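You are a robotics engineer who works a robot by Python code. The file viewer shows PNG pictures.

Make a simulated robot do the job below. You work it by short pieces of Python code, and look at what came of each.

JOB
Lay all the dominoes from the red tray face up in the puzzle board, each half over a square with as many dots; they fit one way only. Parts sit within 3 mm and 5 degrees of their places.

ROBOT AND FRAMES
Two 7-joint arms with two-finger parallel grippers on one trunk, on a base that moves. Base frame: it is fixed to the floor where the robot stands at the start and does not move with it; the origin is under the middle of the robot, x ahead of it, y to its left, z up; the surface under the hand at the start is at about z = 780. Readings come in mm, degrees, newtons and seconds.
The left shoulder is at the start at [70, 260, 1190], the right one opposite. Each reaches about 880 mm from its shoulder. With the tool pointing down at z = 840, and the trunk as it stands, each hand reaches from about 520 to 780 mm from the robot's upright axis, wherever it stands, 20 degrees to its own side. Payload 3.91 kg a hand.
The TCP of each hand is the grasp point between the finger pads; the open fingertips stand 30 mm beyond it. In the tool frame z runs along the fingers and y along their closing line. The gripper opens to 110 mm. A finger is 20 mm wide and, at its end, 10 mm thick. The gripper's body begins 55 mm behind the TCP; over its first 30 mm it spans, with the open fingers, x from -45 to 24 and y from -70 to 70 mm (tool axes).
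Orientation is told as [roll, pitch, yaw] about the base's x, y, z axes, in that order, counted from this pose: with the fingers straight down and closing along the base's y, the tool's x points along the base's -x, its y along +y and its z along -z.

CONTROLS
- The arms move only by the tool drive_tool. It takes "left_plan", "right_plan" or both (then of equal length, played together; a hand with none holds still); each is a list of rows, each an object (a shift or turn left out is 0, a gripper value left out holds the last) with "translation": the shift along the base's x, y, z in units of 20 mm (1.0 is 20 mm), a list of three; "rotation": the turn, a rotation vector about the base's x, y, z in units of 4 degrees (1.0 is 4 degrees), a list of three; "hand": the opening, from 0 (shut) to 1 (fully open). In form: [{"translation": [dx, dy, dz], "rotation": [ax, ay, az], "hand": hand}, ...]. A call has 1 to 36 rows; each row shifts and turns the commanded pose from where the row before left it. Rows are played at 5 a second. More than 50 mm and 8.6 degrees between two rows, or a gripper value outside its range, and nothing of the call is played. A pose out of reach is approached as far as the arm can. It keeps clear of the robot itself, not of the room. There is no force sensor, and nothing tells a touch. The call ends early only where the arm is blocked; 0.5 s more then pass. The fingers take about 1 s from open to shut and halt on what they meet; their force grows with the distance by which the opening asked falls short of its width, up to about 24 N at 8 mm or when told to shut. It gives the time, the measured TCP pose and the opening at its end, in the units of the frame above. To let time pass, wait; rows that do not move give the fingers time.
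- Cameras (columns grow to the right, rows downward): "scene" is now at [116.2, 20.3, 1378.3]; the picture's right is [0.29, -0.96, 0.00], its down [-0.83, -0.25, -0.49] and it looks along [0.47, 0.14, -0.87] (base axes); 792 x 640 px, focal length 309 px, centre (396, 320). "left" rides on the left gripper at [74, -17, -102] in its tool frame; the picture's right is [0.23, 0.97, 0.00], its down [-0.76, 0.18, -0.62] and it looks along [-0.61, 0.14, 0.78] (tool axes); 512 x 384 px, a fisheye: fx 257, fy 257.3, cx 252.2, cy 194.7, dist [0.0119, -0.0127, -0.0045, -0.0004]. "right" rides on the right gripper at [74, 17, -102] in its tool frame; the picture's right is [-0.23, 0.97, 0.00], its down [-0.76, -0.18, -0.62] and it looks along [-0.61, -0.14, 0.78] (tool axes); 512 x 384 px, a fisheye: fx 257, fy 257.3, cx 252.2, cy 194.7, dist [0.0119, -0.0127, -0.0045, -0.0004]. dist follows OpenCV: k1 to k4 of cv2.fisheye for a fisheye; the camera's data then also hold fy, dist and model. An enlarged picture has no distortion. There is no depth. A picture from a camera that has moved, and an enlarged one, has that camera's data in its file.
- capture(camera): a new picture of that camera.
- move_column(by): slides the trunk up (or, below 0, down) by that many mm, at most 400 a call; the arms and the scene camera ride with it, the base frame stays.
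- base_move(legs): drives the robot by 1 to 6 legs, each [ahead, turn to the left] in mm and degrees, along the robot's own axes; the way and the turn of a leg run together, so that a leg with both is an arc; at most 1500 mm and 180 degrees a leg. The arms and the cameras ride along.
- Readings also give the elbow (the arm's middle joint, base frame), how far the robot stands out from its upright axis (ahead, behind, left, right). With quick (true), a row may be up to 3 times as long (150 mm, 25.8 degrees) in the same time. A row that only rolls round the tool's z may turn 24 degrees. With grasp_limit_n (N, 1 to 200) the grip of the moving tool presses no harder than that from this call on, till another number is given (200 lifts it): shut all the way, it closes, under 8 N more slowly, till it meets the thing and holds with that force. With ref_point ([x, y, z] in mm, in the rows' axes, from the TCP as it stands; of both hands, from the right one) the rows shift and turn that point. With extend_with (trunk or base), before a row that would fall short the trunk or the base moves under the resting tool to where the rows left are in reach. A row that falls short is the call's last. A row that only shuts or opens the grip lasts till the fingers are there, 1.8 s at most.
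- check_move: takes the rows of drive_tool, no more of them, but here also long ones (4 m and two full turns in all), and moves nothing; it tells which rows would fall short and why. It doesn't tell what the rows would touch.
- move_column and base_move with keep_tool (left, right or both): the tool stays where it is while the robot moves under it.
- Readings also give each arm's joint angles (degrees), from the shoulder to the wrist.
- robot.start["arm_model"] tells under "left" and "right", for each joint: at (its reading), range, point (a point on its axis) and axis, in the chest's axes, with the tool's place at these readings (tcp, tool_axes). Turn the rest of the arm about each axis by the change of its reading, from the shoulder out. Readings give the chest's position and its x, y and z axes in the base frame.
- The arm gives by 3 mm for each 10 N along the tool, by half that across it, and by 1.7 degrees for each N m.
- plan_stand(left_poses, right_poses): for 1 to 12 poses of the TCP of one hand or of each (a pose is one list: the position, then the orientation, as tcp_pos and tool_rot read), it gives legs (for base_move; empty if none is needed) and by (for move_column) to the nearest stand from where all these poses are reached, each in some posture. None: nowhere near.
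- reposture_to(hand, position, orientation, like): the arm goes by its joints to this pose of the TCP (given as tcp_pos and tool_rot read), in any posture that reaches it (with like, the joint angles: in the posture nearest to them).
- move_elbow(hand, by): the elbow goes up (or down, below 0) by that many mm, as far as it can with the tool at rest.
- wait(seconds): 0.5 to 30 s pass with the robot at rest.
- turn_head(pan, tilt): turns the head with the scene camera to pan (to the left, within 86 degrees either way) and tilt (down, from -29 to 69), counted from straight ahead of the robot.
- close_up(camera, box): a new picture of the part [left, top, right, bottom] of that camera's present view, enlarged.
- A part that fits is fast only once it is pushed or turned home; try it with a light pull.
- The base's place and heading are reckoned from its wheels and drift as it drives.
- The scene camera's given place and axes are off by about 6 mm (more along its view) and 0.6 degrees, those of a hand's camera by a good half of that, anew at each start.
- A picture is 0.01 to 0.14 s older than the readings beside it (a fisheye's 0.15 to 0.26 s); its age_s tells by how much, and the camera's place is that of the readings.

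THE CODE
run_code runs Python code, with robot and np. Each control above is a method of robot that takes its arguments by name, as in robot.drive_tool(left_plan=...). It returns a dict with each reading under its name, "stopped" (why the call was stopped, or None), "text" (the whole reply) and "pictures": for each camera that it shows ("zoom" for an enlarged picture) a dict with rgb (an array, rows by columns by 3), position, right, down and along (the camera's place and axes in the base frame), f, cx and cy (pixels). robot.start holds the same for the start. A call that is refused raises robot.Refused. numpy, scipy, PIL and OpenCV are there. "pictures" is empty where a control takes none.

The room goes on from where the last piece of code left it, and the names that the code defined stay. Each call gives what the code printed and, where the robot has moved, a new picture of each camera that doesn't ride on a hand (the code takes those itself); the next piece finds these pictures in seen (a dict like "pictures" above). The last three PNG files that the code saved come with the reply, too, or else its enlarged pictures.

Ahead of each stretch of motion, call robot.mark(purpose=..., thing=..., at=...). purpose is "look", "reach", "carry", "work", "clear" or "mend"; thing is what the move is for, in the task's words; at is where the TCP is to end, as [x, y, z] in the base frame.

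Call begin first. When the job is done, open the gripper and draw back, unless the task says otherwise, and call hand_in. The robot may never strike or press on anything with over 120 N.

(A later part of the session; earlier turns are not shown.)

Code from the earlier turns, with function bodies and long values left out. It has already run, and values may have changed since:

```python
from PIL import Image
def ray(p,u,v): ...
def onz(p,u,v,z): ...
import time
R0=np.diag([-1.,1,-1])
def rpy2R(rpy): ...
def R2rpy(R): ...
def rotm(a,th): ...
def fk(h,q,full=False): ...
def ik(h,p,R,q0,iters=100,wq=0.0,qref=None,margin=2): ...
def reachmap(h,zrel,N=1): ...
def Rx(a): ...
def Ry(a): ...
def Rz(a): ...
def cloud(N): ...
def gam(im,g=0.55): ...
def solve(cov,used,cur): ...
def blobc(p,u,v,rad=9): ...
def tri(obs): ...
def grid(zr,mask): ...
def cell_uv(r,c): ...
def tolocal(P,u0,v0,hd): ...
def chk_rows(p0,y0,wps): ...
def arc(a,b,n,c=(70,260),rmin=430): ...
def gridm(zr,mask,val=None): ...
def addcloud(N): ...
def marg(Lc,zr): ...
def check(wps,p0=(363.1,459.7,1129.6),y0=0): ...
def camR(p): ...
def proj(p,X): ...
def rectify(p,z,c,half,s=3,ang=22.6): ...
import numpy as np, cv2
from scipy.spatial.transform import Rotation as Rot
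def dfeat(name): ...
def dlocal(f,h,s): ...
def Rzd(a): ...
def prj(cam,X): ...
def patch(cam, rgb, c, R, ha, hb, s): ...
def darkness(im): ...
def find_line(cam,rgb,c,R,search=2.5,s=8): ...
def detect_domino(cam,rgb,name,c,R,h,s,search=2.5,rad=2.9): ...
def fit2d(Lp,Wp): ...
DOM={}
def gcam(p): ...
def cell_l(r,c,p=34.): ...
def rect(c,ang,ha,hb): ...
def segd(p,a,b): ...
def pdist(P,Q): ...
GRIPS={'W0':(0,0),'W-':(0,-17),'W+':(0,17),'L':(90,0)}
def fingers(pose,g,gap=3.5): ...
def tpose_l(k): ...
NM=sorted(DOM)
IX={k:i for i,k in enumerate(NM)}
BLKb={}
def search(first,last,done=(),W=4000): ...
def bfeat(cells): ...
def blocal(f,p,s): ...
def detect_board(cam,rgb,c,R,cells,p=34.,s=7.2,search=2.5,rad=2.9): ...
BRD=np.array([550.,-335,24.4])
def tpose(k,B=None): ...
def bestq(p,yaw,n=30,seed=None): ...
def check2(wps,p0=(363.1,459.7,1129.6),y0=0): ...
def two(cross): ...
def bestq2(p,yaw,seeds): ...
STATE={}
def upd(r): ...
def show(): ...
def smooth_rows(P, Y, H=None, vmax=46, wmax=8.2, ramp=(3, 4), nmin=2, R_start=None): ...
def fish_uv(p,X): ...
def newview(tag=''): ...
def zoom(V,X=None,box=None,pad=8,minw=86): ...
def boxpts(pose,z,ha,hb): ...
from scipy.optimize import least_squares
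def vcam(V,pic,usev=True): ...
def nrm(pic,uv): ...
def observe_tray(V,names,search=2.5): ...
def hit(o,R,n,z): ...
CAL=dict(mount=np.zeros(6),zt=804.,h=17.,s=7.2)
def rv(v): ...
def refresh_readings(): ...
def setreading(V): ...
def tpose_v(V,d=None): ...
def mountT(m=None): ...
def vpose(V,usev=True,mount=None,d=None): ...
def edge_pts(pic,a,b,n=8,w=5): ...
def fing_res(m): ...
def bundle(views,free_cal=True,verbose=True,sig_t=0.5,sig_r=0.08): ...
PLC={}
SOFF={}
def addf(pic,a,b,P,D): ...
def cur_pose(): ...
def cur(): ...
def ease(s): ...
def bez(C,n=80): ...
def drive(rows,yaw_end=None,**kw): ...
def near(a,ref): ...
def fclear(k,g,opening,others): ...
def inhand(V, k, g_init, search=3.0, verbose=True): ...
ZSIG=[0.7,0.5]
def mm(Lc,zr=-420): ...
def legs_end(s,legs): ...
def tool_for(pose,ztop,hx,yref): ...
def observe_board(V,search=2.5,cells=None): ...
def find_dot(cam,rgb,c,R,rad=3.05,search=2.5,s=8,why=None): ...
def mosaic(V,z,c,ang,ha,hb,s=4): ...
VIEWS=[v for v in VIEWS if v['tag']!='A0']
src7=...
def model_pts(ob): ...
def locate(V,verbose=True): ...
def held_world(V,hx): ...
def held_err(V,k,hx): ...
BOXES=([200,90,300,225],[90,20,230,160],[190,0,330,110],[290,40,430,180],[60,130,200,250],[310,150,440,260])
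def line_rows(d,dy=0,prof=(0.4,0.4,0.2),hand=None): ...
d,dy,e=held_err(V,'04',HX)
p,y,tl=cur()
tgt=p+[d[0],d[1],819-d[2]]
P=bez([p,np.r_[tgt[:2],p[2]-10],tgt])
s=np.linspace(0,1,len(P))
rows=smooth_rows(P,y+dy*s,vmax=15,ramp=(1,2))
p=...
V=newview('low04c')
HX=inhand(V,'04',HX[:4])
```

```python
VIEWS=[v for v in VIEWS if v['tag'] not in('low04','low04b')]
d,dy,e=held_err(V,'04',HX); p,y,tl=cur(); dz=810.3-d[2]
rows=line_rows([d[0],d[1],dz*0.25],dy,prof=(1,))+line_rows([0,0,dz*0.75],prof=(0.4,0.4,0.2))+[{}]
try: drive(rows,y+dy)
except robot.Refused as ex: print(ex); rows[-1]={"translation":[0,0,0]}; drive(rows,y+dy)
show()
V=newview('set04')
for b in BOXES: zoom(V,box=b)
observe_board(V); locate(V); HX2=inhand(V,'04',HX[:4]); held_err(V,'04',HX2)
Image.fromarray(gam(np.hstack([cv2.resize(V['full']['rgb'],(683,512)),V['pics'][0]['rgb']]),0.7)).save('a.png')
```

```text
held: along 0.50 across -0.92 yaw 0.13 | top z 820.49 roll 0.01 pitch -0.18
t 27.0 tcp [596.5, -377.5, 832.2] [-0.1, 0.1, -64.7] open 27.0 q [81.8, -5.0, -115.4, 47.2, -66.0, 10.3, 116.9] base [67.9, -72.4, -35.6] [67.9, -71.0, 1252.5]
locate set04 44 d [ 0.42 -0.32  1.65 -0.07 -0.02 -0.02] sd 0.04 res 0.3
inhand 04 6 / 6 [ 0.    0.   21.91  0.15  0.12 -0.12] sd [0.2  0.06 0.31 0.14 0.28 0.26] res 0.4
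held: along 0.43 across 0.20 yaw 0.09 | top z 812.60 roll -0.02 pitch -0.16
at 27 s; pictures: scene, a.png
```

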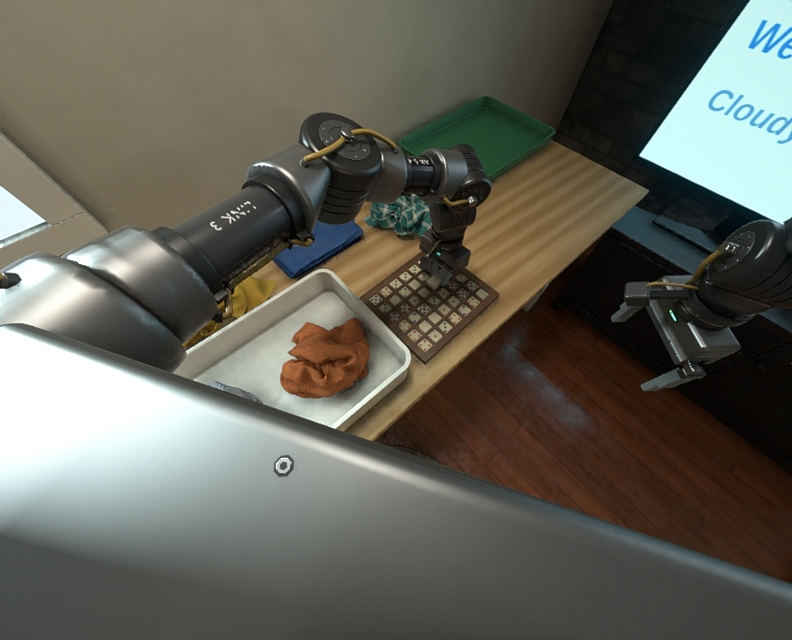

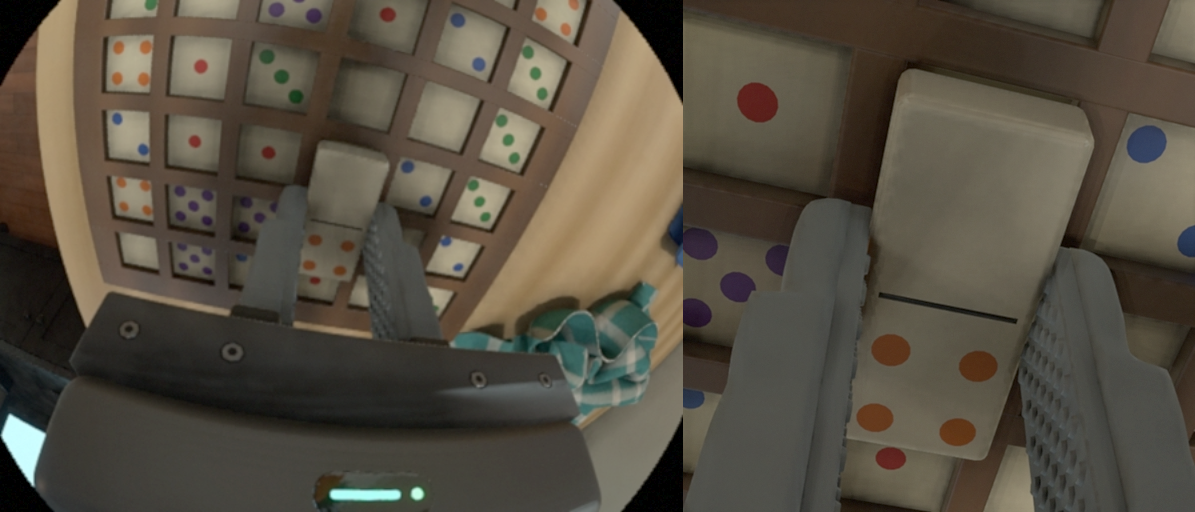

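```python
VIEWS.pop()
upd(robot.wait(seconds=0.5)); show()
V=newview('set04b')
for b in BOXES: zoom(V,box=b)
observe_board(V); locate(V); HX2=inhand(V,'04',HX[:4]); held_err(V,'04',HX2)
r=robot.close_up(camera="scene",box=[415,255,475,303]); Image.fromarray(gam(r["pictures"]["zoom"]['rgb'],0.6)).save('b.png')
Image.fromarray(gam(V['pics'][0]['rgb'],0.7)).save('a.png')
```

```text
t 27.5 tcp [596.5, -377.5, 832.2] [-0.1, 0.0, -64.7] open 27.0 q [81.8, -5.0, -115.4, 47.1, -66.0, 10.3, 116.9] base [68.0, -72.4, -35.6] [67.9, -70.8, 1252.5]
locate set04b 44 d [ 0.6  -0.26  0.46  0.01  0.03 -0.02] sd 0.04 res 0.3
inhand 04 6 / 6 [ 1.000e-02 -0.000e+00  2.191e+01  1.600e-01  1.200e-01 -1.200e-01] sd [0.2  0.06 0.31 0.14 0.28 0.26] res 0.4
held: along 0.44 across 0.33 yaw 0.11 | top z 811.45 roll -0.01 pitch -0.13
at 27 s; pictures: scene, b.png, a.png
```

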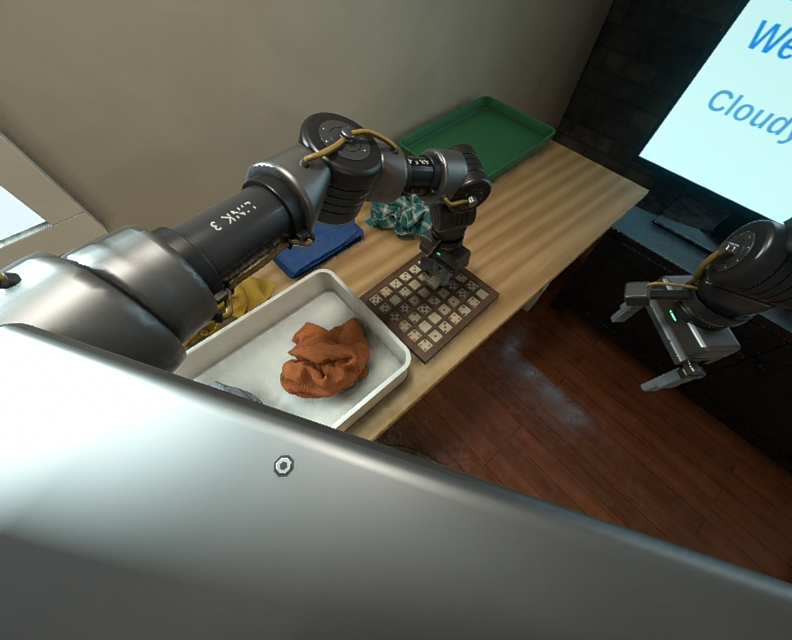

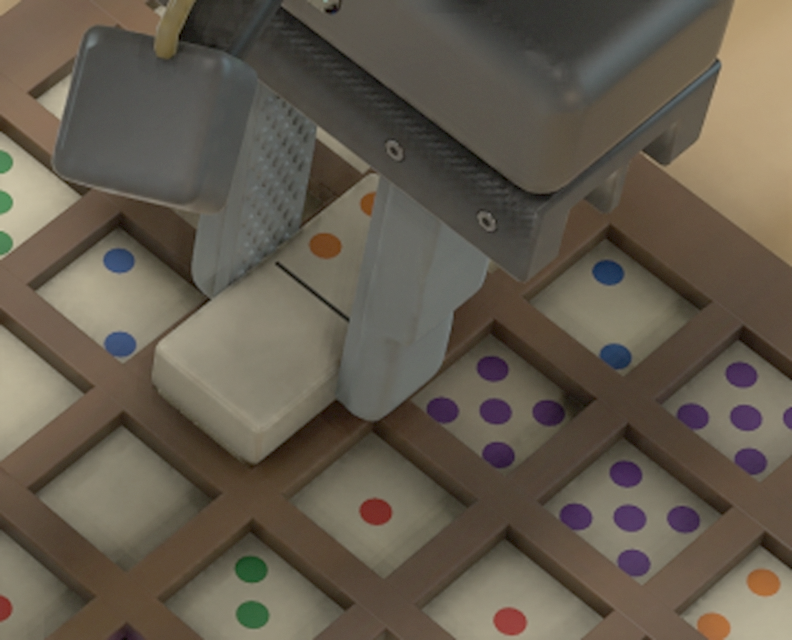

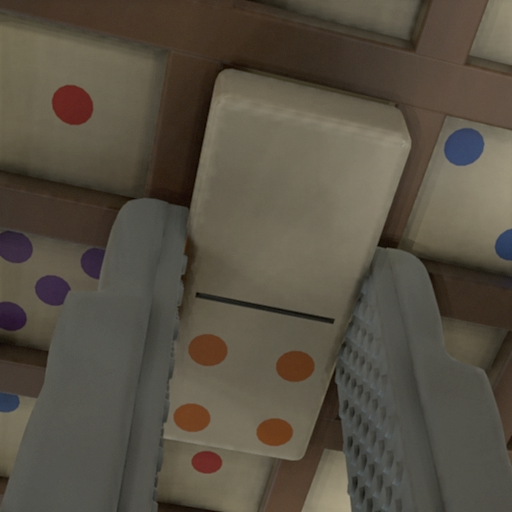

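```python
robot.mark(purpose="clear",thing="domino 0-4",at=STATE['left_tcp_pos'])
drive([{"hand":37/110},{"hand":37/110},{"hand":37/110}]); show()
V=newview('rel04')
for b in BOXES: zoom(V,box=b)
observe_board(V); locate(V); ZSIG[:]=[3,2]; HX2=inhand(V,'04',HX[:4]); held_err(V,'04',HX2); ZSIG[:]=[0.7,0.5]
Image.fromarray(gam(V['pics'][0]['rgb'],0.7)).save('a.png')
```

```text
t 28.5 tcp [596.6, -377.8, 832.0] [-0.1, 0.0, -64.7] open 36.8 q [81.8, -5.0, -115.5, 47.1, -66.0, 10.3, 116.9] base [68.0, -72.4, -35.6] [68.0, -71.1, 1252.5]
locate rel04 43 d [ 0.41 -0.18  0.49  0.02  0.04 -0.03] sd 0.03 res 0.3
inhand 04 6 / 6 [ 2.100e-01  1.500e-01  2.179e+01  1.500e-01  1.000e-02 -1.600e-01] sd [0.23 0.06 0.37 0.13 0.27 0.31] res 0.4
held: along 0.45 across 0.30 yaw 0.09 | top z 811.39 roll -0.12 pitch -0.14
at 29 s; pictures: scene, a.png
```

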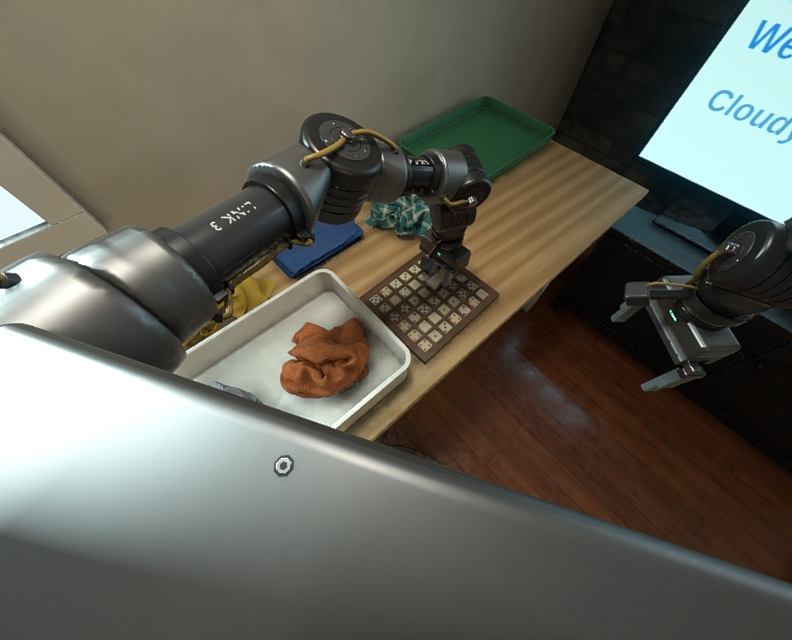

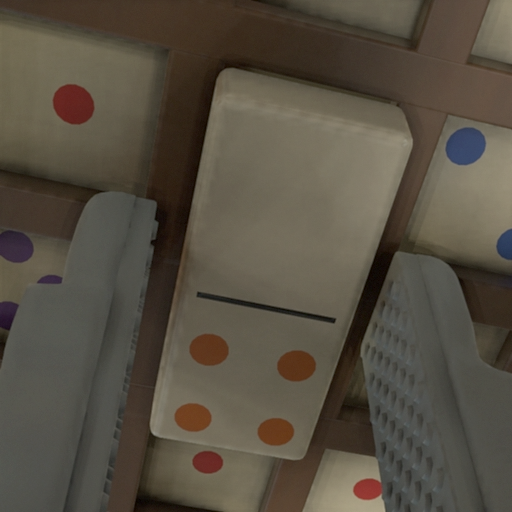

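```python
def to_plc(k,c,Rd):
    Rb=Rzd(BRD[2]); l=Rb.T@(c-np.r_[BRD[:2],0]); a=np.degrees(np.arctan2((Rb.T@Rd)[1,0],(Rb.T@Rd)[0,0])); return np.r_[l[:2],a]
c,Rd=held_world(V,HX2); PLC['04']=to_plc('04',c,Rd); CAL['zp']=811.4; print(PLC, tpose_l('04'))
Pb=np.array([tpose(k)[:2] for k in NM]); Pp=np.array([DOM[k][:2] for k in NM])
SA=(68,-72,-35.6)
a=mm(tolocal(Pp,*SA)); b=mm(tolocal(Pb,*SA)); print({k:(int(x),int(y)) for k,x,y in zip(NM,a,b)})
for SB in ((0,-255,-23),(30,-260,-23),(60,-250,-23),(20,-240,-26),(90,-270,-20)):
    a=mm(tolocal(Pp,*SB)); b=mm(tolocal(Pb,*SB)); print(SB,{k:(int(x),int(y)) for k,x,y in zip(NM,a,b) if k not in('04','14','15','34')})
BLKp={};
for k in NM:
    for g in GRIPS: BLKp[k,g]=sum(1<<IX[j] for j in NM if j!=k and min(pdist(F,rect(DOM[j],DOM[j][2],30.8,13.8)) for F in fingers(DOM[k],g,gap=4))<3)
def search2(first,last,cross,done,W=3000):
    fm=sum(1<<IX[k] for k in first); s0=sum(1<<IX[k] for k in done); cb=1<<IX[cross] if cross else 0
    beam={s0:(0,[])}
    for step in range(21-len(done)):
        nb={}
        for s,(sc,seq) in beam.items():
            for k in NM:
                if s>>IX[k]&1: continue
                if k==cross and (s&fm)!=fm: continue
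                if k in last and (s&(fm|cb))!=(fm|cb): continue
                best=None
                for g in GRIPS:
                    if BLKp[k,g]&~s: continue
                    v=(0 if BLKb[k,g]&s else 1)-{'W0':0,'L':0.03,'W-':0.1,'W+':0.1}[g]
                    if best is None or v>best[0]: best=(v,g)
                if best is None: continue
                s2=s|1<<IX[k]; v=sc+best[0]
                if s2 not in nb or nb[s2][0]<v: nb[s2]=(v,seq+[(k,best[1],best[0]>0.5)])
        def pot(s): return sum(any(not BLKb[k,g]&s for g in GRIPS) for k in NM if not s>>IX[k]&1)
        beam=dict(sorted(nb.items(),key=lambda x:-(x[1][0]+0.7*pot(x[0])))[:W])
    return list(beam.values())[0]
print(search2(['14','34','15','33'],['13','35','22','02','05','01','00','11','25'],'45',['04']))
```

```text
{'04': array([ 17.32874413, -51.41483005, -89.90787669])} [ 17. -51. -90.]
{'00': (6, 23), '01': (-1, 24), '02': (2, 23), '03': (21, 22), '04': (19, 19), '05': (0, 4), '11': (11, 9), '12': (15, 16), '13': (5, 22), '14': (35, 19), '15': (39, 23), '22': (2, 21), '23': (12, 12), '24': (33, 24), '25': (16, 10), '33': (13, 22), '34': (24, 24), '35': (2, 23), '44': (34, 24), '45': (27, 10), '55': (29, 24)}
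(0, -255, -23) {'00': (9, 23), '01': (15, 23), '02': (30, 22), '03': (39, 24), '05': (19, 17), '11': (35, 18), '12': (34, 24), '13': (27, 23), '22': (31, 22), '23': (39, 18), '24': (26, 23), '25': (39, 21), '33': (1, 23), '35': (16, 23), '44': (25, 24), '45': (-39, 22), '55': (40, 24)}
(30, -260, -23) {'00': (8, 23), '01': (14, 24), '02': (30, 23), '03': (36, 24), '05': (13, 19), '11': (36, 21), '12': (35, 24), '13': (20, 24), '22': (25, 23), '23': (36, 21), '24': (30, 23), '25': (34, 23), '33': (1, 22), '35': (15, 23), '44': (27, 22), '45': (-36, 23), '55': (40, 23)}
(60, -250, -23) {'00': (13, 23), '01': (10, 23), '02': (27, 23), '03': (34, 23), '05': (9, 17), '11': (37, 21), '12': (35, 23), '13': (16, 25), '22': (20, 23), '23': (32, 22), '24': (41, 24), '25': (28, 22), '33': (8, 23), '35': (16, 22), '44': (35, 19), '45': (-27, 21), '55': (39, 23)}
(20, -240, -26) {'00': (13, 24), '01': (9, 24), '02': (28, 23), '03': (35, 24), '05': (10, 19), '11': (37, 21), '12': (35, 24), '13': (17, 23), '22': (22, 23), '23': (33, 21), '24': (35, 23), '25': (28, 23), '33': (6, 23), '35': (16, 22), '44': (32, 23), '45': (-31, 23), '55': (40, 23)}
(90, -270, -20) {'00': (8, 24), '01': (14, 20), '02': (29, 23), '03': (35, 24), '05': (9, 16), '11': (38, 22), '12': (35, 22), '13': (16, 24), '22': (20, 24), '23': (32, 23), '24': (40, 22), '25': (28, 21), '33': (4, 24), '35': (13, 23), '44': (32, 15), '45': (-29, 19), '55': (39, 23)}
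(15.490000000000004, [('23', 'W0', True), ('24', 'W0', True), ('33', 'W0', True), ('34', 'W0', True), ('55', 'L', True), ('15', 'L', True), ('03', 'W0', True), ('12', 'W0', True), ('44', 'W0', True), ('14', 'L', True), ('45', 'L', True), ('01', 'W0', False), ('11', 'W-', True), ('00', 'W-', True), ('22', 'L', False), ('05', 'L', True), ('25', 'L', True), ('35', 'W-', True), ('02', 'W0', False), ('13', 'W0', False)])
at 29 s; pictures: none, as the robot has not moved
```

```python
src8=r'''
def shoulder():
    x,y,h=STATE['robot x, y, heading']; return np.array([x,y])+Rzd(h)[:2,:2]@[70,260],h
def swing(p0,y0,p1,y1,rmid=410,zc=918,v0=10,v1=14,a=110,n=400):
    S,h=shoulder(); p0=np.array(p0,float); p1=np.array(p1,float)
    def pol(p):
        d=p[:2]-S; t=np.degrees(np.arctan2(d[1],d[0]))-h; return np.hypot(*d),(t+90)%360-90+h
    r0,t0=pol(p0); r1,t1=pol(p1); tm=np.radians((t0+t1)/2); M=S+rmid*np.array([np.cos(tm),np.sin(tm)])
    c0=np.linalg.norm(M-p0[:2]);c1=np.linalg.norm(M-p1[:2]); u=c0/(c0+c1)
    s=np.linspace(0,1,n); s=(1-np.cos(np.pi*s))/2
    co=np.polyfit([0,u,1],np.array([p0[:2],M,p1[:2]]),2); XY=np.c_[np.polyval(co[:,0],s),np.polyval(co[:,1],s)]
    sg=np.r_[0,np.cumsum(np.linalg.norm(np.diff(XY,axis=0),axis=1))]; T=sg[-1]
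    def q(x): return np.sqrt(1-(1-np.clip(x/a,0,1))**2)
    Z=zc-(zc-p0[2]-v0)*(1-q(sg))-(zc-p1[2]-v1)*(1-q(T-sg))
    P=np.vstack([p0,np.c_[XY,Z],p1]); f=np.clip((sg-12)/(T-24),0,1); Y=np.r_[y0,y0+(y1-y0)*f,y1]
    return P,Y,np.r_[0,sg/T,1]
def coarse(P,Y,n):
    s=np.r_[0,np.cumsum(np.linalg.norm(np.diff(P,axis=0),axis=1)+1e-9)]; u=np.linspace(0,s[-1],n+1)
    Pi=np.c_[[np.interp(u,s,P[:,k]) for k in range(3)]].T; Yi=np.interp(u,s,Y)
    return [{"translation":[float(x) for x in (Pi[k+1]-Pi[k])/20],"rotation":[0,0,float(Yi[k+1]-Yi[k])/4]} for k in range(n)]
def chk(rows):
    try: t=robot.check_move(left_plan=rows)['text']
    except robot.Refused as e: return 'REF '+str(e)
    return 'ok' if t.startswith('every row is in reach') else t.replace('(1 is at the shoulder)','').split('; with extend')[0].split('; another')[0].split('; the last')[0]
def grasp_pose(k,g,psi,depth):
    D=DOM[k]; return np.r_[D[:2]+Rzd(D[2])[:2,0]*GRIPS[g][1],CAL['zt']+30-depth]
def options(k,g,depth=7,rmids=(410,),allopts=False):
    p,y,tl=cur(); S,h=shoulder(); D=DOM[k]; T=tpose(k); C=[]
    for flip in (0,180):
        b=near(D[2]+GRIPS[g][0]+flip,y)
        for psi in (b-360,b,b+360):
            for sym in ((0,180) if k[0]==k[1] else (0,)):
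                if sym and GRIPS[g][1]: continue
                c=near(psi+T[2]+sym-D[2],psi)
                for py in (c-360,c,c+360):
                    if not(-300<py-h<15 and -260<psi-h<130): continue
                    cost=max(abs(psi-y),120)+max(abs(py-psi),120)+0.3*(abs(psi-y)+abs(py-psi))+0.5*max(0,abs(py-h+135)-90)+0.3*max(0,abs(psi-h+70)-100)
                    if abs(psi-y)<235 and abs(py-psi)<235: C.append((cost,psi,py,sym))
    C.sort(); out=[]
    for cost,psi,py,sym in C[:5]:
        for rm in rmids:
            g0=grasp_pose(k,g,psi,depth); t1=np.r_[T[:2]+Rzd(T[2])[:2,0]*GRIPS[g][1],CAL['zp']+30-depth]
            P,Y,_=swing(p,y,g0,psi,rm); P2,Y2,_=swing(g0,psi,t1,py,rm)
            res=chk(coarse(P,Y,17)+coarse(P2,Y2,17)); print('  opt',k,g,'cost',round(cost),'yaw',round(y),'->',round(psi),'->',round(py),'sym',sym,'r',rm,res)
            if res=='ok':
                out.append(dict(k=k,g=g,psi=psi,py=py,sym=sym,rm=rm,depth=depth))
                if not allopts: return out[0]
                break
    return out[0] if out else None
'''
open('mot.py','w').write(src8); exec(src8)
ORDER=[('23','W0'),('24','W0'),('33','W0'),('34','W0'),('55','L'),('15','L'),('03','W0'),('12','W0'),('44','W0'),('14','L'),('45','L')]
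JOB=options('23','W0',allopts=True,rmids=(410,480)); print(JOB)
p,y,tl=cur(); P,Y,f=swing(p,y,grasp_pose('23','W0',0,7)+[0,0,30],JOB['psi']); rows=smooth_rows(P,Y,ramp=(3,4)); print(len(rows)); print(np.round(p+np.cumsum([r['translation'] for r in rows],0)*20))
```

```text
opt 23 W0 cost 294 yaw -65 -> -150 -> -245 sym 0 r 410 left hand would fall short: row 17 (row 17: joint 2, 3 at its end ; short by 23.0 mm and 0.0 degrees
  opt 23 W0 cost 294 yaw -65 -> -150 -> -245 sym 0 r 480 left hand would fall short: row 17 (row 17: joint 2, 3 at its end ; short by 23.0 mm and 0.0 degrees
  opt 23 W0 cost 315 yaw -65 -> 30 -> -65 sym 0 r 410 left hand would fall short: row 17 (row 17: joint 2, 3 at its end ; short by 27.0 mm and 1.0 degrees
  opt 23 W0 cost 315 yaw -65 -> 30 -> -65 sym 0 r 480 left hand would fall short: row 17 (row 17: joint 2, 3 at its end ; short by 25.0 mm and 1.0 degrees
None
Traceback (most recent call last):
  File "code53", line 55, in <module>
    p,y,tl=cur(); P,Y,f=swing(p,y,grasp_pose('23','W0',0,7)+[0,0,30],JOB['psi']); rows=smooth_rows(P,Y,ramp=(3,4)); print(len(rows)); print(np.round(p+np.cumsum([r['translation'] for r in rows],0)*20))
                                                                     ~~~^^^^^^^
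TypeError: 'NoneType' object is not subscriptable
at 29 s; pictures: scene
```

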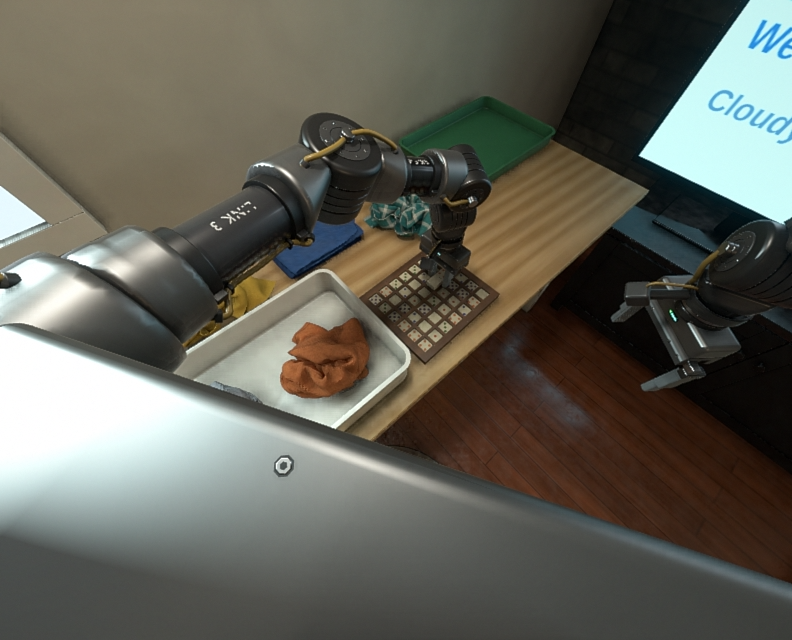

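```python
def virt(pw,stand):
    l=tolocal(np.array([pw[:2]]),*stand)[0]; x,y,h=STATE['robot x, y, heading']; return np.r_[np.array([x,y])+Rzd(h)[:2,:2]@l,pw[2:]]
def testk(k,stand,rm=430,dyaw=40):
    p,y,tl=cur(); g0=virt(np.r_[DOM[k][:2],CAL['zt']+23],stand); t1=virt(np.r_[tpose(k)[:2],834],stand)
    P,Y,_=swing(p,y,g0,y+dyaw,rm); P2,Y2,_=swing(g0,y+dyaw,t1,y-30,rm)
    l=tolocal(np.array([DOM[k][:2]]),*stand)[0]-[70,260]
    return '%s dir %d r %d: %s'%(k,np.degrees(np.arctan2(l[1],l[0])),np.hypot(*l),chk(coarse(P,Y,17)+coarse(P2,Y2,17)).replace('left hand would fall short',''))
t=time.time()
for k in ('14','15','34','45','33','24','44','55','03','12','25','00','11','23'): print(testk(k,SA))
for k in ('01','05','35','13','22','02','00','23','11','25'): print('B',testk(k,(0,-255,-23)))
print(time.time()-t)
```

```text
14 dir 93 r 479: ok
15 dir 103 r 484: ok
34 dir 111 r 523: ok
45 dir 106 r 563: ok
33 dir 121 r 488: ok
24 dir 96 r 412: ok
44 dir 112 r 424: ok
55 dir 107 r 378: ok
03 dir 103 r 341: ok
12 dir 112 r 309: ok
25 dir 125 r 406: ok
00 dir 129 r 482: ok
11 dir 125 r 284: : row 34 (row 34: joint 3 at its end ; short by 8.0 mm and 0.0 degrees
23 dir 131 r 334: : row 17 (row 17: joint 2, 3 at its end ; short by 24.0 mm and 0.0 degrees
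B 01 dir 118 r 576: ok
B 05 dir 117 r 501: ok
B 35 dir 112 r 607: ok
B 13 dir 110 r 524: ok
B 22 dir 112 r 447: ok
B 02 dir 108 r 382: ok
B 00 dir 105 r 627: : row 17, 18 (row 17: joint 3 at its end ; short by 41.0 mm and 0.0 degrees
B 23 dir 103 r 480: ok
B 11 dir 98 r 440: ok
B 25 dir 101 r 559: ok
9.521563529968262
at 29 s; pictures: scene
```

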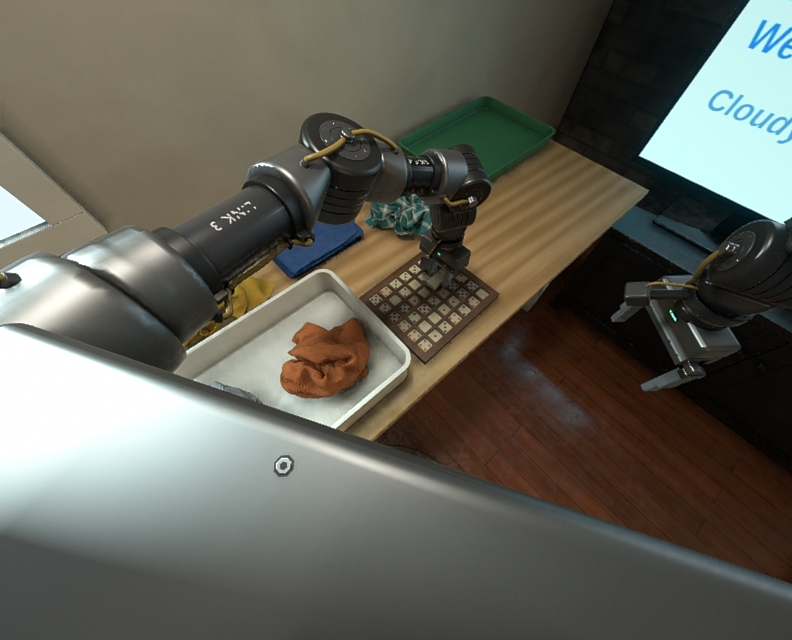

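```python
F=['14','34','15','33','45','00']; Lst=['13','35','22','02','05','01','11','23']
for cr in (None,'45','00','25'):
    print(cr,search2([k for k in F if k!=cr],Lst,cr,['04']))
```

```text
None (15.530000000000003, [('24', 'W0', True), ('00', 'L', True), ('33', 'L', True), ('45', 'W0', True), ('55', 'L', True), ('34', 'W0', True), ('15', 'L', True), ('03', 'W0', True), ('44', 'W0', True), ('14', 'L', True), ('23', 'W0', True), ('12', 'L', True), ('11', 'W-', True), ('01', 'W0', False), ('22', 'L', False), ('05', 'L', True), ('25', 'L', True), ('35', 'W-', True), ('02', 'W0', False), ('13', 'W0', False)])
45 (15.530000000000003, [('24', 'W0', True), ('00', 'L', True), ('33', 'L', True), ('55', 'L', True), ('34', 'W0', True), ('15', 'L', True), ('03', 'W0', True), ('14', 'L', True), ('45', 'W0', True), ('23', 'W0', True), ('44', 'W0', True), ('12', 'L', True), ('11', 'W-', True), ('01', 'W0', False), ('22', 'L', False), ('05', 'L', True), ('25', 'L', True), ('35', 'W-', True), ('02', 'W0', False), ('13', 'W0', False)])
00 (15.490000000000004, [('24', 'W0', True), ('33', 'W0', True), ('34', 'W0', True), ('45', 'W0', True), ('55', 'L', True), ('15', 'L', True), ('03', 'W0', True), ('44', 'W0', True), ('14', 'L', True), ('00', 'W-', True), ('23', 'W0', True), ('12', 'L', True), ('11', 'W-', True), ('01', 'W0', False), ('22', 'L', False), ('05', 'L', True), ('25', 'L', True), ('35', 'W-', True), ('02', 'W0', False), ('13', 'W0', False)])
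25 (14.620000000000001, [('14', 'W0', True), ('44', 'W0', True), ('45', 'W0', True), ('12', 'L', True), ('03', 'L', True), ('15', 'W0', True), ('00', 'L', True), ('33', 'L', True), ('34', 'W0', True), ('25', 'L', True), ('23', 'W0', True), ('05', 'W0', False), ('55', 'W0', True), ('01', 'L', True), ('11', 'W-', True), ('35', 'W-', True), ('02', 'W0', False), ('13', 'W0', False), ('22', 'W0', False), ('24', 'W0', False)])
at 29 s; pictures: none, as the robot has not moved
```

```python
ORDER=[('24','W0'),('00','L'),('33','L'),('45','W0'),('55','L'),('34','W0'),('15','L'),('03','W0'),('44','W0'),('14','L')]
ZERO={"translation":[0,0,0]}
def dname(k): return "domino %s-%s"%(k[0],k[1])
def tilt_fix(rows,tl,lo=0.12):
    # level the tool along the way if it leans
    if np.hypot(*tl)>lo:
        n=len(rows)
        for r in rows: r['rotation'][0]-=float(tl[0])/4/n*0; r['rotation'][1]-=float(tl[1])/4/n*0
    return rows
def settle(rows,kw={},yaw=None):
    nz=min(3,36-len(rows)); r=drive(rows+[dict(ZERO) for _ in range(nz)],yaw,**kw)
    if nz<2: upd(robot.wait(seconds=0.5))
    return r
def opening_for(g): return (27.5 if GRIPS[g][0]==0 else 61.5)+10
JOB=options('24','W0')
k=JOB['k']; p,y,tl=cur(); g0=grasp_pose(k,JOB['g'],JOB['psi'],7)
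P,Y,f=swing(p,y,g0+[0,0,30],JOB['psi'],JOB['rm'],v1=0); rows=smooth_rows(P,Y,37+(opening_for(JOB['g'])-37)*ease(f*2),ramp=(3,4)); print(len(rows),chk(rows))
print(np.round(p+np.cumsum([r['translation'] for r in rows],0)*20)[::2])
robot.mark(purpose="reach",thing=dname(k),at=[float(x) for x in g0])
r=settle(rows,yaw=JOB['psi']); show(); print(g0+[0,0,30]); print(r['text'][-200:])
V=newview('pre24'); Image.fromarray(cv2.resize(V['full']['rgb'],(1024,768))).save('a.png')
```

```text
opt 24 W0 cost 294 yaw -65 -> -170 -> -245 sym 0 r 410 ok
26 ok
[[ 598. -378.  844.]
 [ 610. -355.  891.]
 [ 644. -279.  918.]
 [ 673. -196.  918.]
 [ 692. -109.  918.]
 [ 700.  -21.  918.]
 [ 695.   67.  918.]
 [ 676.  154.  918.]
 [ 644.  236.  918.]
 [ 600.  313.  918.]
 [ 547.  384.  918.]
 [ 495.  440.  898.]
 [ 476.  459.  865.]]
t 34.4 tcp [473.3, 461.6, 855.5] [0.0, -0.1, -169.6] open 36.8 q [80.6, 126.9, -121.4, 105.2, -51.0, -4.0, -68.9] base [67.9, -72.4, -35.6] [69.1, -70.1, 1255.0]
[474.82509724 460.20764359 855.86682133]
.9, -72.4, -35.6]
stands out: [500.0, 284.0, 758.0, 575.0]
chest position: [69.1, -70.1, 1255.0]
chest axes: [[0.814, -0.5809, 0.0], [0.5809, 0.814, 0.0], [0.0, 0.0, 1.0]]
head pan, tilt: [16.8, 60.5]
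at 34 s; pictures: scene, a.png
```

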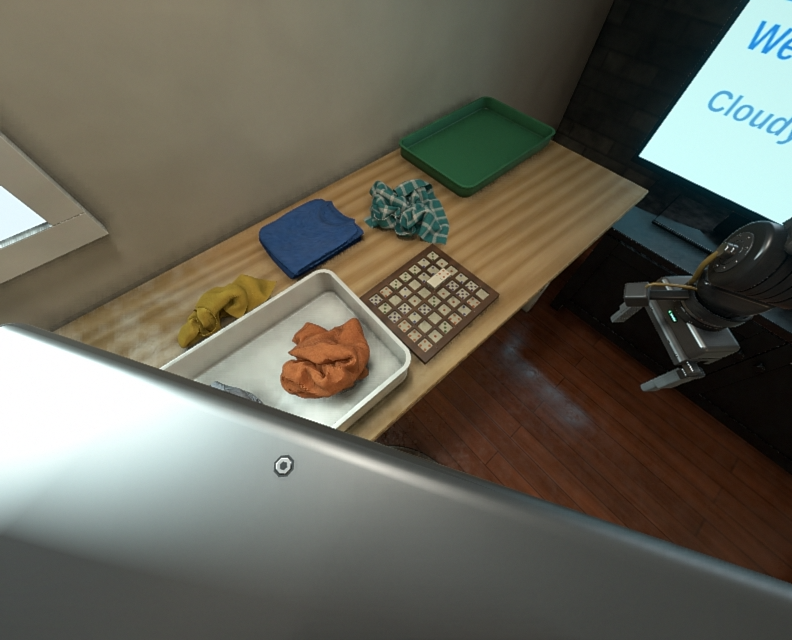

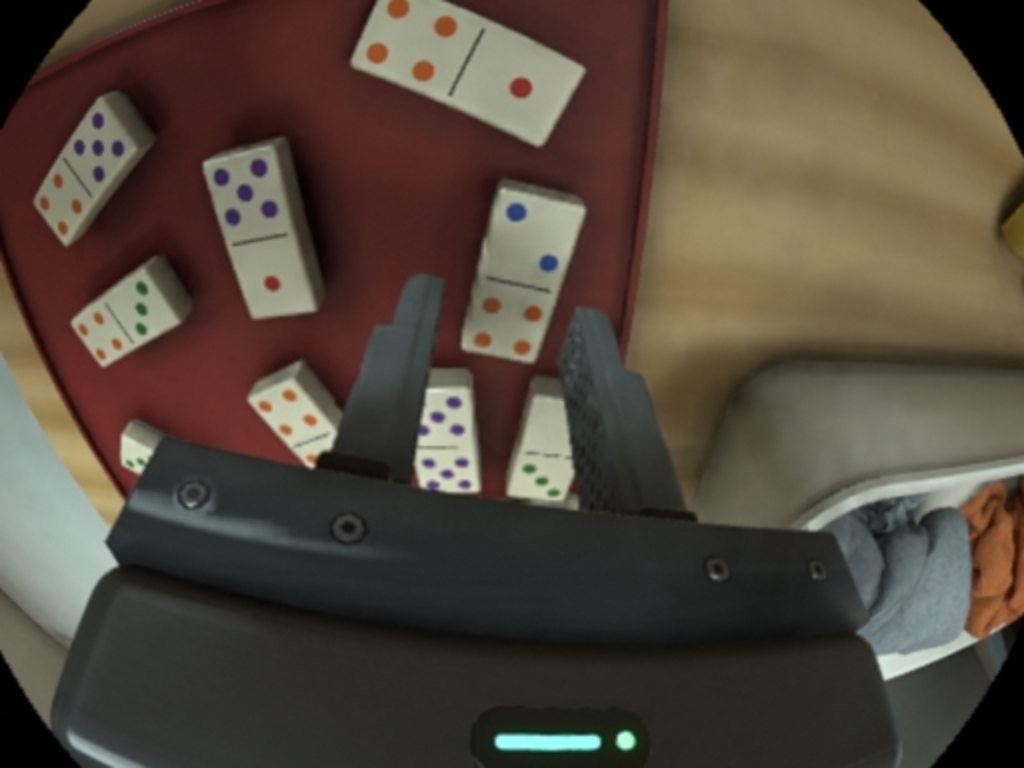

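```python
ONTRAY=[k for k in NM if k!='04']
def visible(V,X):
    uv=fish_uv(V['full'],X); u,v=uv.mean(0)
    return -5<u<517 and -25<v<205+u*0.125 and np.hypot(u-252,v-195)<290
def look_tray(V,names=None,search=2.5,maxn=9):
    names=[k for k in ONTRAY] if names is None else names
    vis=[k for k in names if visible(V,boxpts(DOM[k],CAL['zt'],31,14))]
    vis.sort(key=lambda k:np.linalg.norm(DOM[k][:2]-V['o'][:2]))
    for k in vis[:maxn]: zoom(V,boxpts(DOM[k],CAL['zt'],31,14))
    observe_tray(V,vis,search=search); return vis
V=VIEWS[-1]; vis=look_tray(V,search=5); print(vis)
o,R=vpose(V)
for k in vis:
    ob=[x for x in V['obs'] if x[1]==k]
    if len(ob)>2:
        c,t,e=fit2d([dlocal(x[2],CAL['h'],CAL['s']) for x in ob],hit(o,R,[x[3] for x in ob],CAL['zt'])); print('  ',k,len(ob),(np.r_[c,t]-DOM[k]).round(2),e.max().round(2))
r=robot.close_up(camera="scene",box=[412,255,468,300]); Image.fromarray(gam(r["pictures"]["zoom"]['rgb'],0.7)).save('b.png')
Image.fromarray(gam(np.hstack([p['rgb'] for p in V['pics'][-3:]]),0.7)).save('a.png')
```

```text
['14', '24', '15', '55', '03', '45', '44', '34']
   14 7 [ 1.21 -4.36 -0.2 ] 0.07
   24 6 [ 1.15 -4.14 -0.21] 0.04
   15 6 [ 1.51 -4.25 -0.19] 0.03
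   55 8 [ 1.28 -3.83 -0.19] 0.04
   03 3 [ 1.15 -3.77 -0.32] 0.03
   45 9 [ 1.9  -4.4  -0.15] 0.1
   44 4 [ 1.52 -3.84 -0.18] 0.03
   34 9 [ 1.94 -4.16 -0.21] 0.09
at 34 s; pictures: b.png, a.png
```

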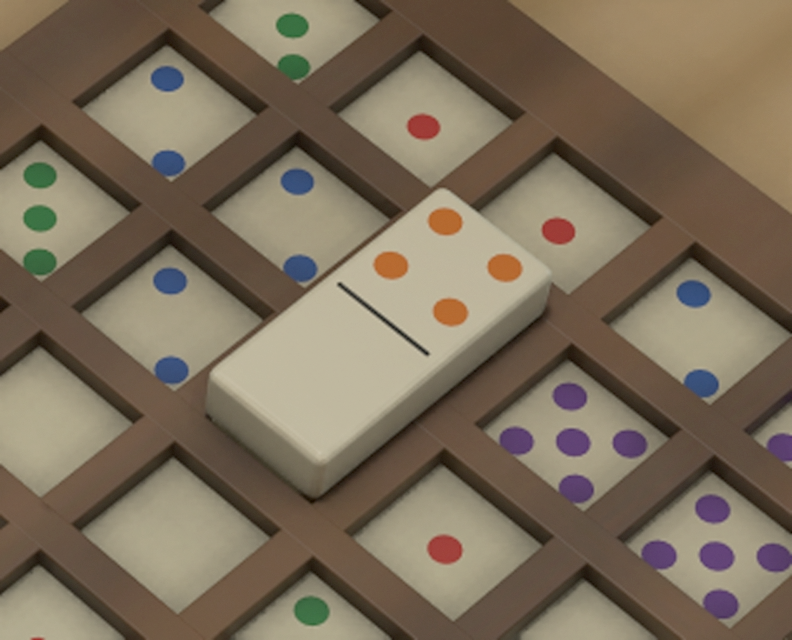

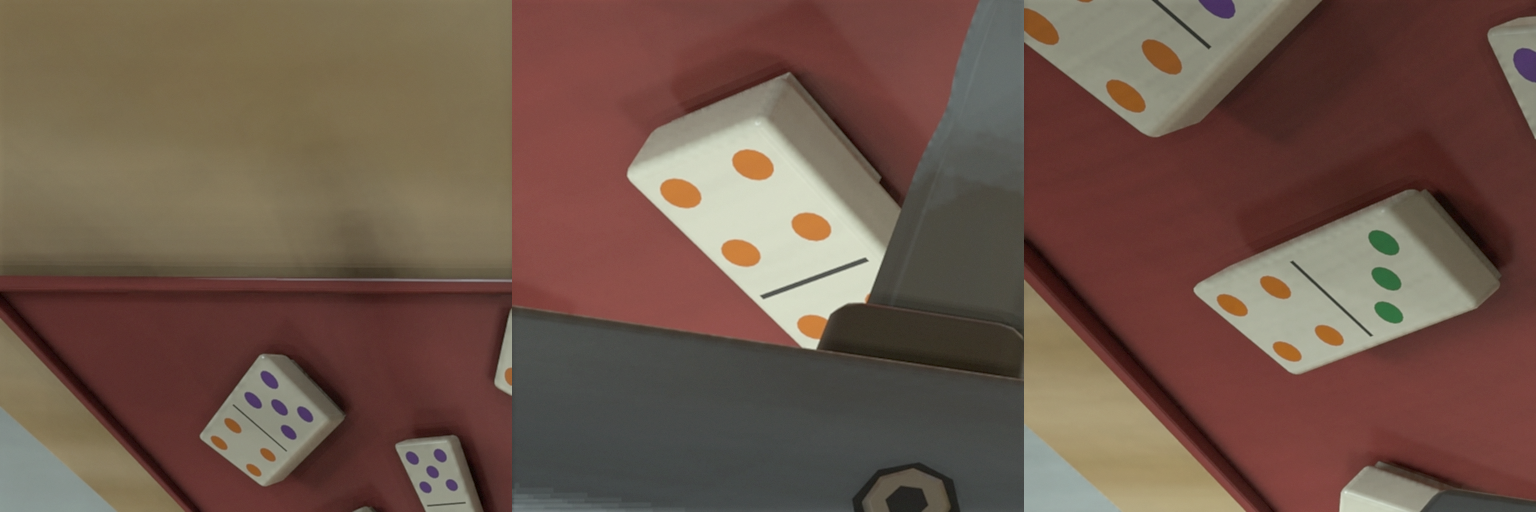

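```python
def shift_unobserved(so_old,so_new):
    for k in NM:
        if not any(o[0]=='T' and o[1]==k for v in VIEWS for o in v['obs']):
            q=Rzd(-so_old[2])[:2,:2]@(DOM[k][:2]-so_old[:2]); DOM[k]=np.r_[Rzd(so_new[2])[:2,:2]@q+so_new[:2],DOM[k][2]-so_old[2]+so_new[2]]
SPRI=np.array([20,20,2.]); so=SOFF[0].copy(); t=time.time(); refresh_readings(); bundle(VIEWS); shift_unobserved(so,SOFF[0]); print(time.time()-t)
observe_tray(V,vis); locate(V)
def descend_grab(J):
    k=J['k']; p,y,tl=cur(); psi=near(DOM[k][2]+GRIPS[J['g']][0]+180*np.round((J['psi']-DOM[k][2]-GRIPS[J['g']][0])/180),y); tgt=grasp_pose(k,J['g'],psi,J['depth'])
    P=bez([p,np.r_[tgt[:2],p[2]-0.3*(p[2]-tgt[2])],np.r_[tgt[:2],p[2]-0.6*(p[2]-tgt[2])],tgt]); s=np.linspace(0,1,len(P))
    rows=smooth_rows(P,y+(psi-y)*ease(s*1.5),vmax=14,ramp=(1,2))+[{"hand":0.0}]
    drive(rows,psi); show()
def after_grab(J):
    k=J['k']; V=newview('grip'+k); V['hand']=k
    if k in ONTRAY: ONTRAY.remove(k)
    zoom(V,boxpts(DOM[k],CAL['zt'],33,16)); look_tray(V); ok=locate(V)
    p,R=tpose_v(V); c=R.T@(np.r_[DOM[k][:2],CAL['zt']]-p); a=DOM[k][2]-R2rpy(R)[2]; a=90*np.round(a/90)
    ZSIG[:]=[0.15 if ok else 0.8,0.15]; hx=inhand(V,k,np.r_[c,a],search=4); print('  expected',c.round(2),'opening',STATE['left_opening']); J['hx']=hx
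    return V
descend_grab(JOB); V=after_grab(JOB)
Image.fromarray(gam(np.hstack([cv2.resize(V['full']['rgb'],(683,512)),V['pics'][0]['rgb']]),0.7)).save('a.png')
```

```text
BA it 11 rms 0.22 mount [ 1.18 -1.48  4.38 -0.3  -0.17 -0.18] sd [0.26 0.29 0.42 0.03 0.03 0.13]
 zt,h,s [802.666  16.951   7.179] [0.504 0.02  0.01 ] B [ 559.55 -338.11   25.37  792.06   34.04    7.2   811.4 ] fing [0.15, -0.25, 0.17, 0.14, 0.05, -0.5] {0: array([-0.86, -2.08, -0.22])}
   grip04 26 [ 0.49  0.42 -0.41  0.04 -0.01 -0.02]
   hov04 51 [-0.21  0.39 -0.39  0.04  0.03  0.01]
   low04c 47 [-0.38 -0.73  0.32  0.   -0.03  0.01]
   set04b 44 [ 0.39  0.13  0.02  0.01  0.02 -0.01]
   rel04 43 [ 0.2   0.21  0.05  0.02  0.03 -0.01]
   pre24 52 [0.   0.   0.14 0.03 0.02 0.  ]
3.644080638885498
locate pre24 64 d [0.01 0.   0.17 0.02 0.02 0.01] sd 0.05 res 4.0
t 36.3 tcp [475.6, 456.6, 825.2] [0.0, -0.2, -169.9] open 27.2 q [84.2, 124.7, -127.7, 102.9, -47.8, -5.4, -69.6] base [68.0, -72.4, -35.6] [69.4, -70.2, 1250.4]
locate grip24 35 d [-0.31 -0.22  0.78  0.03  0.03 -0.03] sd 0.12 res 1.1
inhand 24 8 / 8 [ 0.55  0.11 22.72  0.25  0.05  0.06] sd [0.08 0.03 0.13 0.07 0.24 0.12] res 0.5
  expected [-2.000e-02  1.800e-01  2.266e+01] opening 27.2
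at 36 s; pictures: scene, a.png
```

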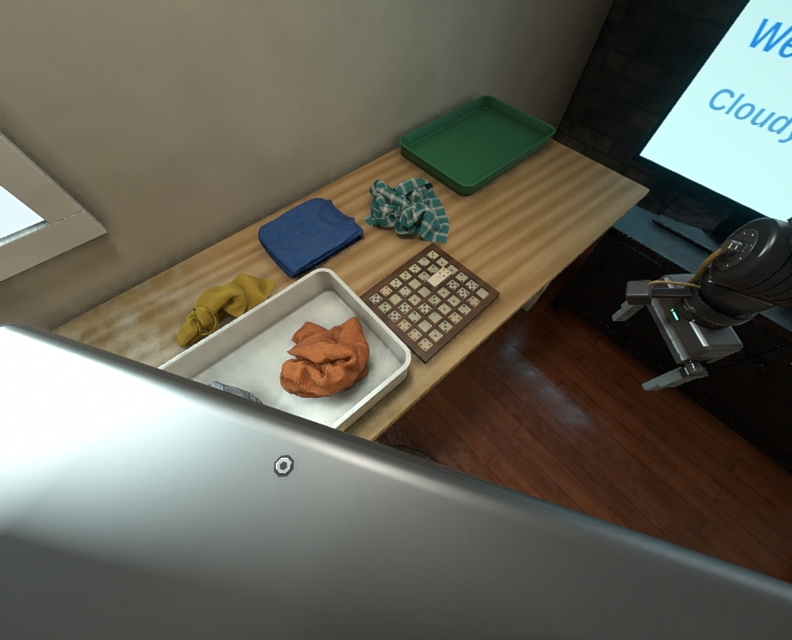

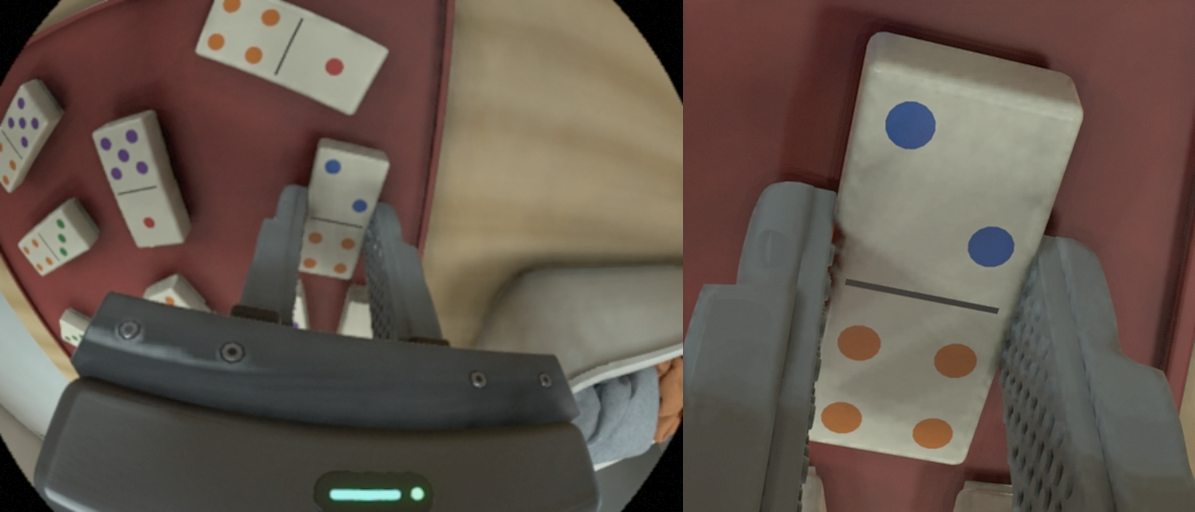

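```python
CAL['zp']=CAL['zb']+18.67
ims=[]
for k in ('34','15','33'):
    o,R=vpose(V); Rd=Rzd(DOM[k][2]); c=np.r_[DOM[k][:2],CAL['zt']]; lo=Rd.T@(o-c)
    if abs(lo[1])>abs(lo[0]): n=Rd[:,1]*np.sign(lo[1]); off=13.75
    else: n=Rd[:,0]*np.sign(lo[0]); off=30.75
    tdir=np.cross(n,[0,0,1]); Rp=np.c_[[0,0,1],tdir,n]; cc=c+n*off-[0,0,12]
    Vt=dict(V); Vt['pics']=[]; pic=zoom(Vt,np.array([cc+tdir*20,cc-tdir*20,cc+[0,0,14],cc-[0,0,14]]),pad=2,minw=50)
    im,ins,A,B=patch(vcam(V,pic),pic['rgb'],cc,Rp,16,36,14); im=np.ascontiguousarray(gam(im,0.6))
    for d in (0,5,10,15,20,25): cv2.line(im,(0,56+d*14),(25,56+d*14),(0,255,0)); cv2.line(im,(980,56+d*14),(1010,56+d*14),(0,255,0))
    print(k,lo.round(),'tan',(lo[2]+16)/((o-cc)@n)); ims.append(im)
Image.fromarray(np.vstack(ims)).save('a.png')
```

```text
34 [-184.  -26.  120.] tan 0.8863062210926514
15 [ 51. -91. 120.] tan 1.7620156337723796
33 [ 58. 249. 120.] tan 0.577312521788938
at 36 s; pictures: a.png
```

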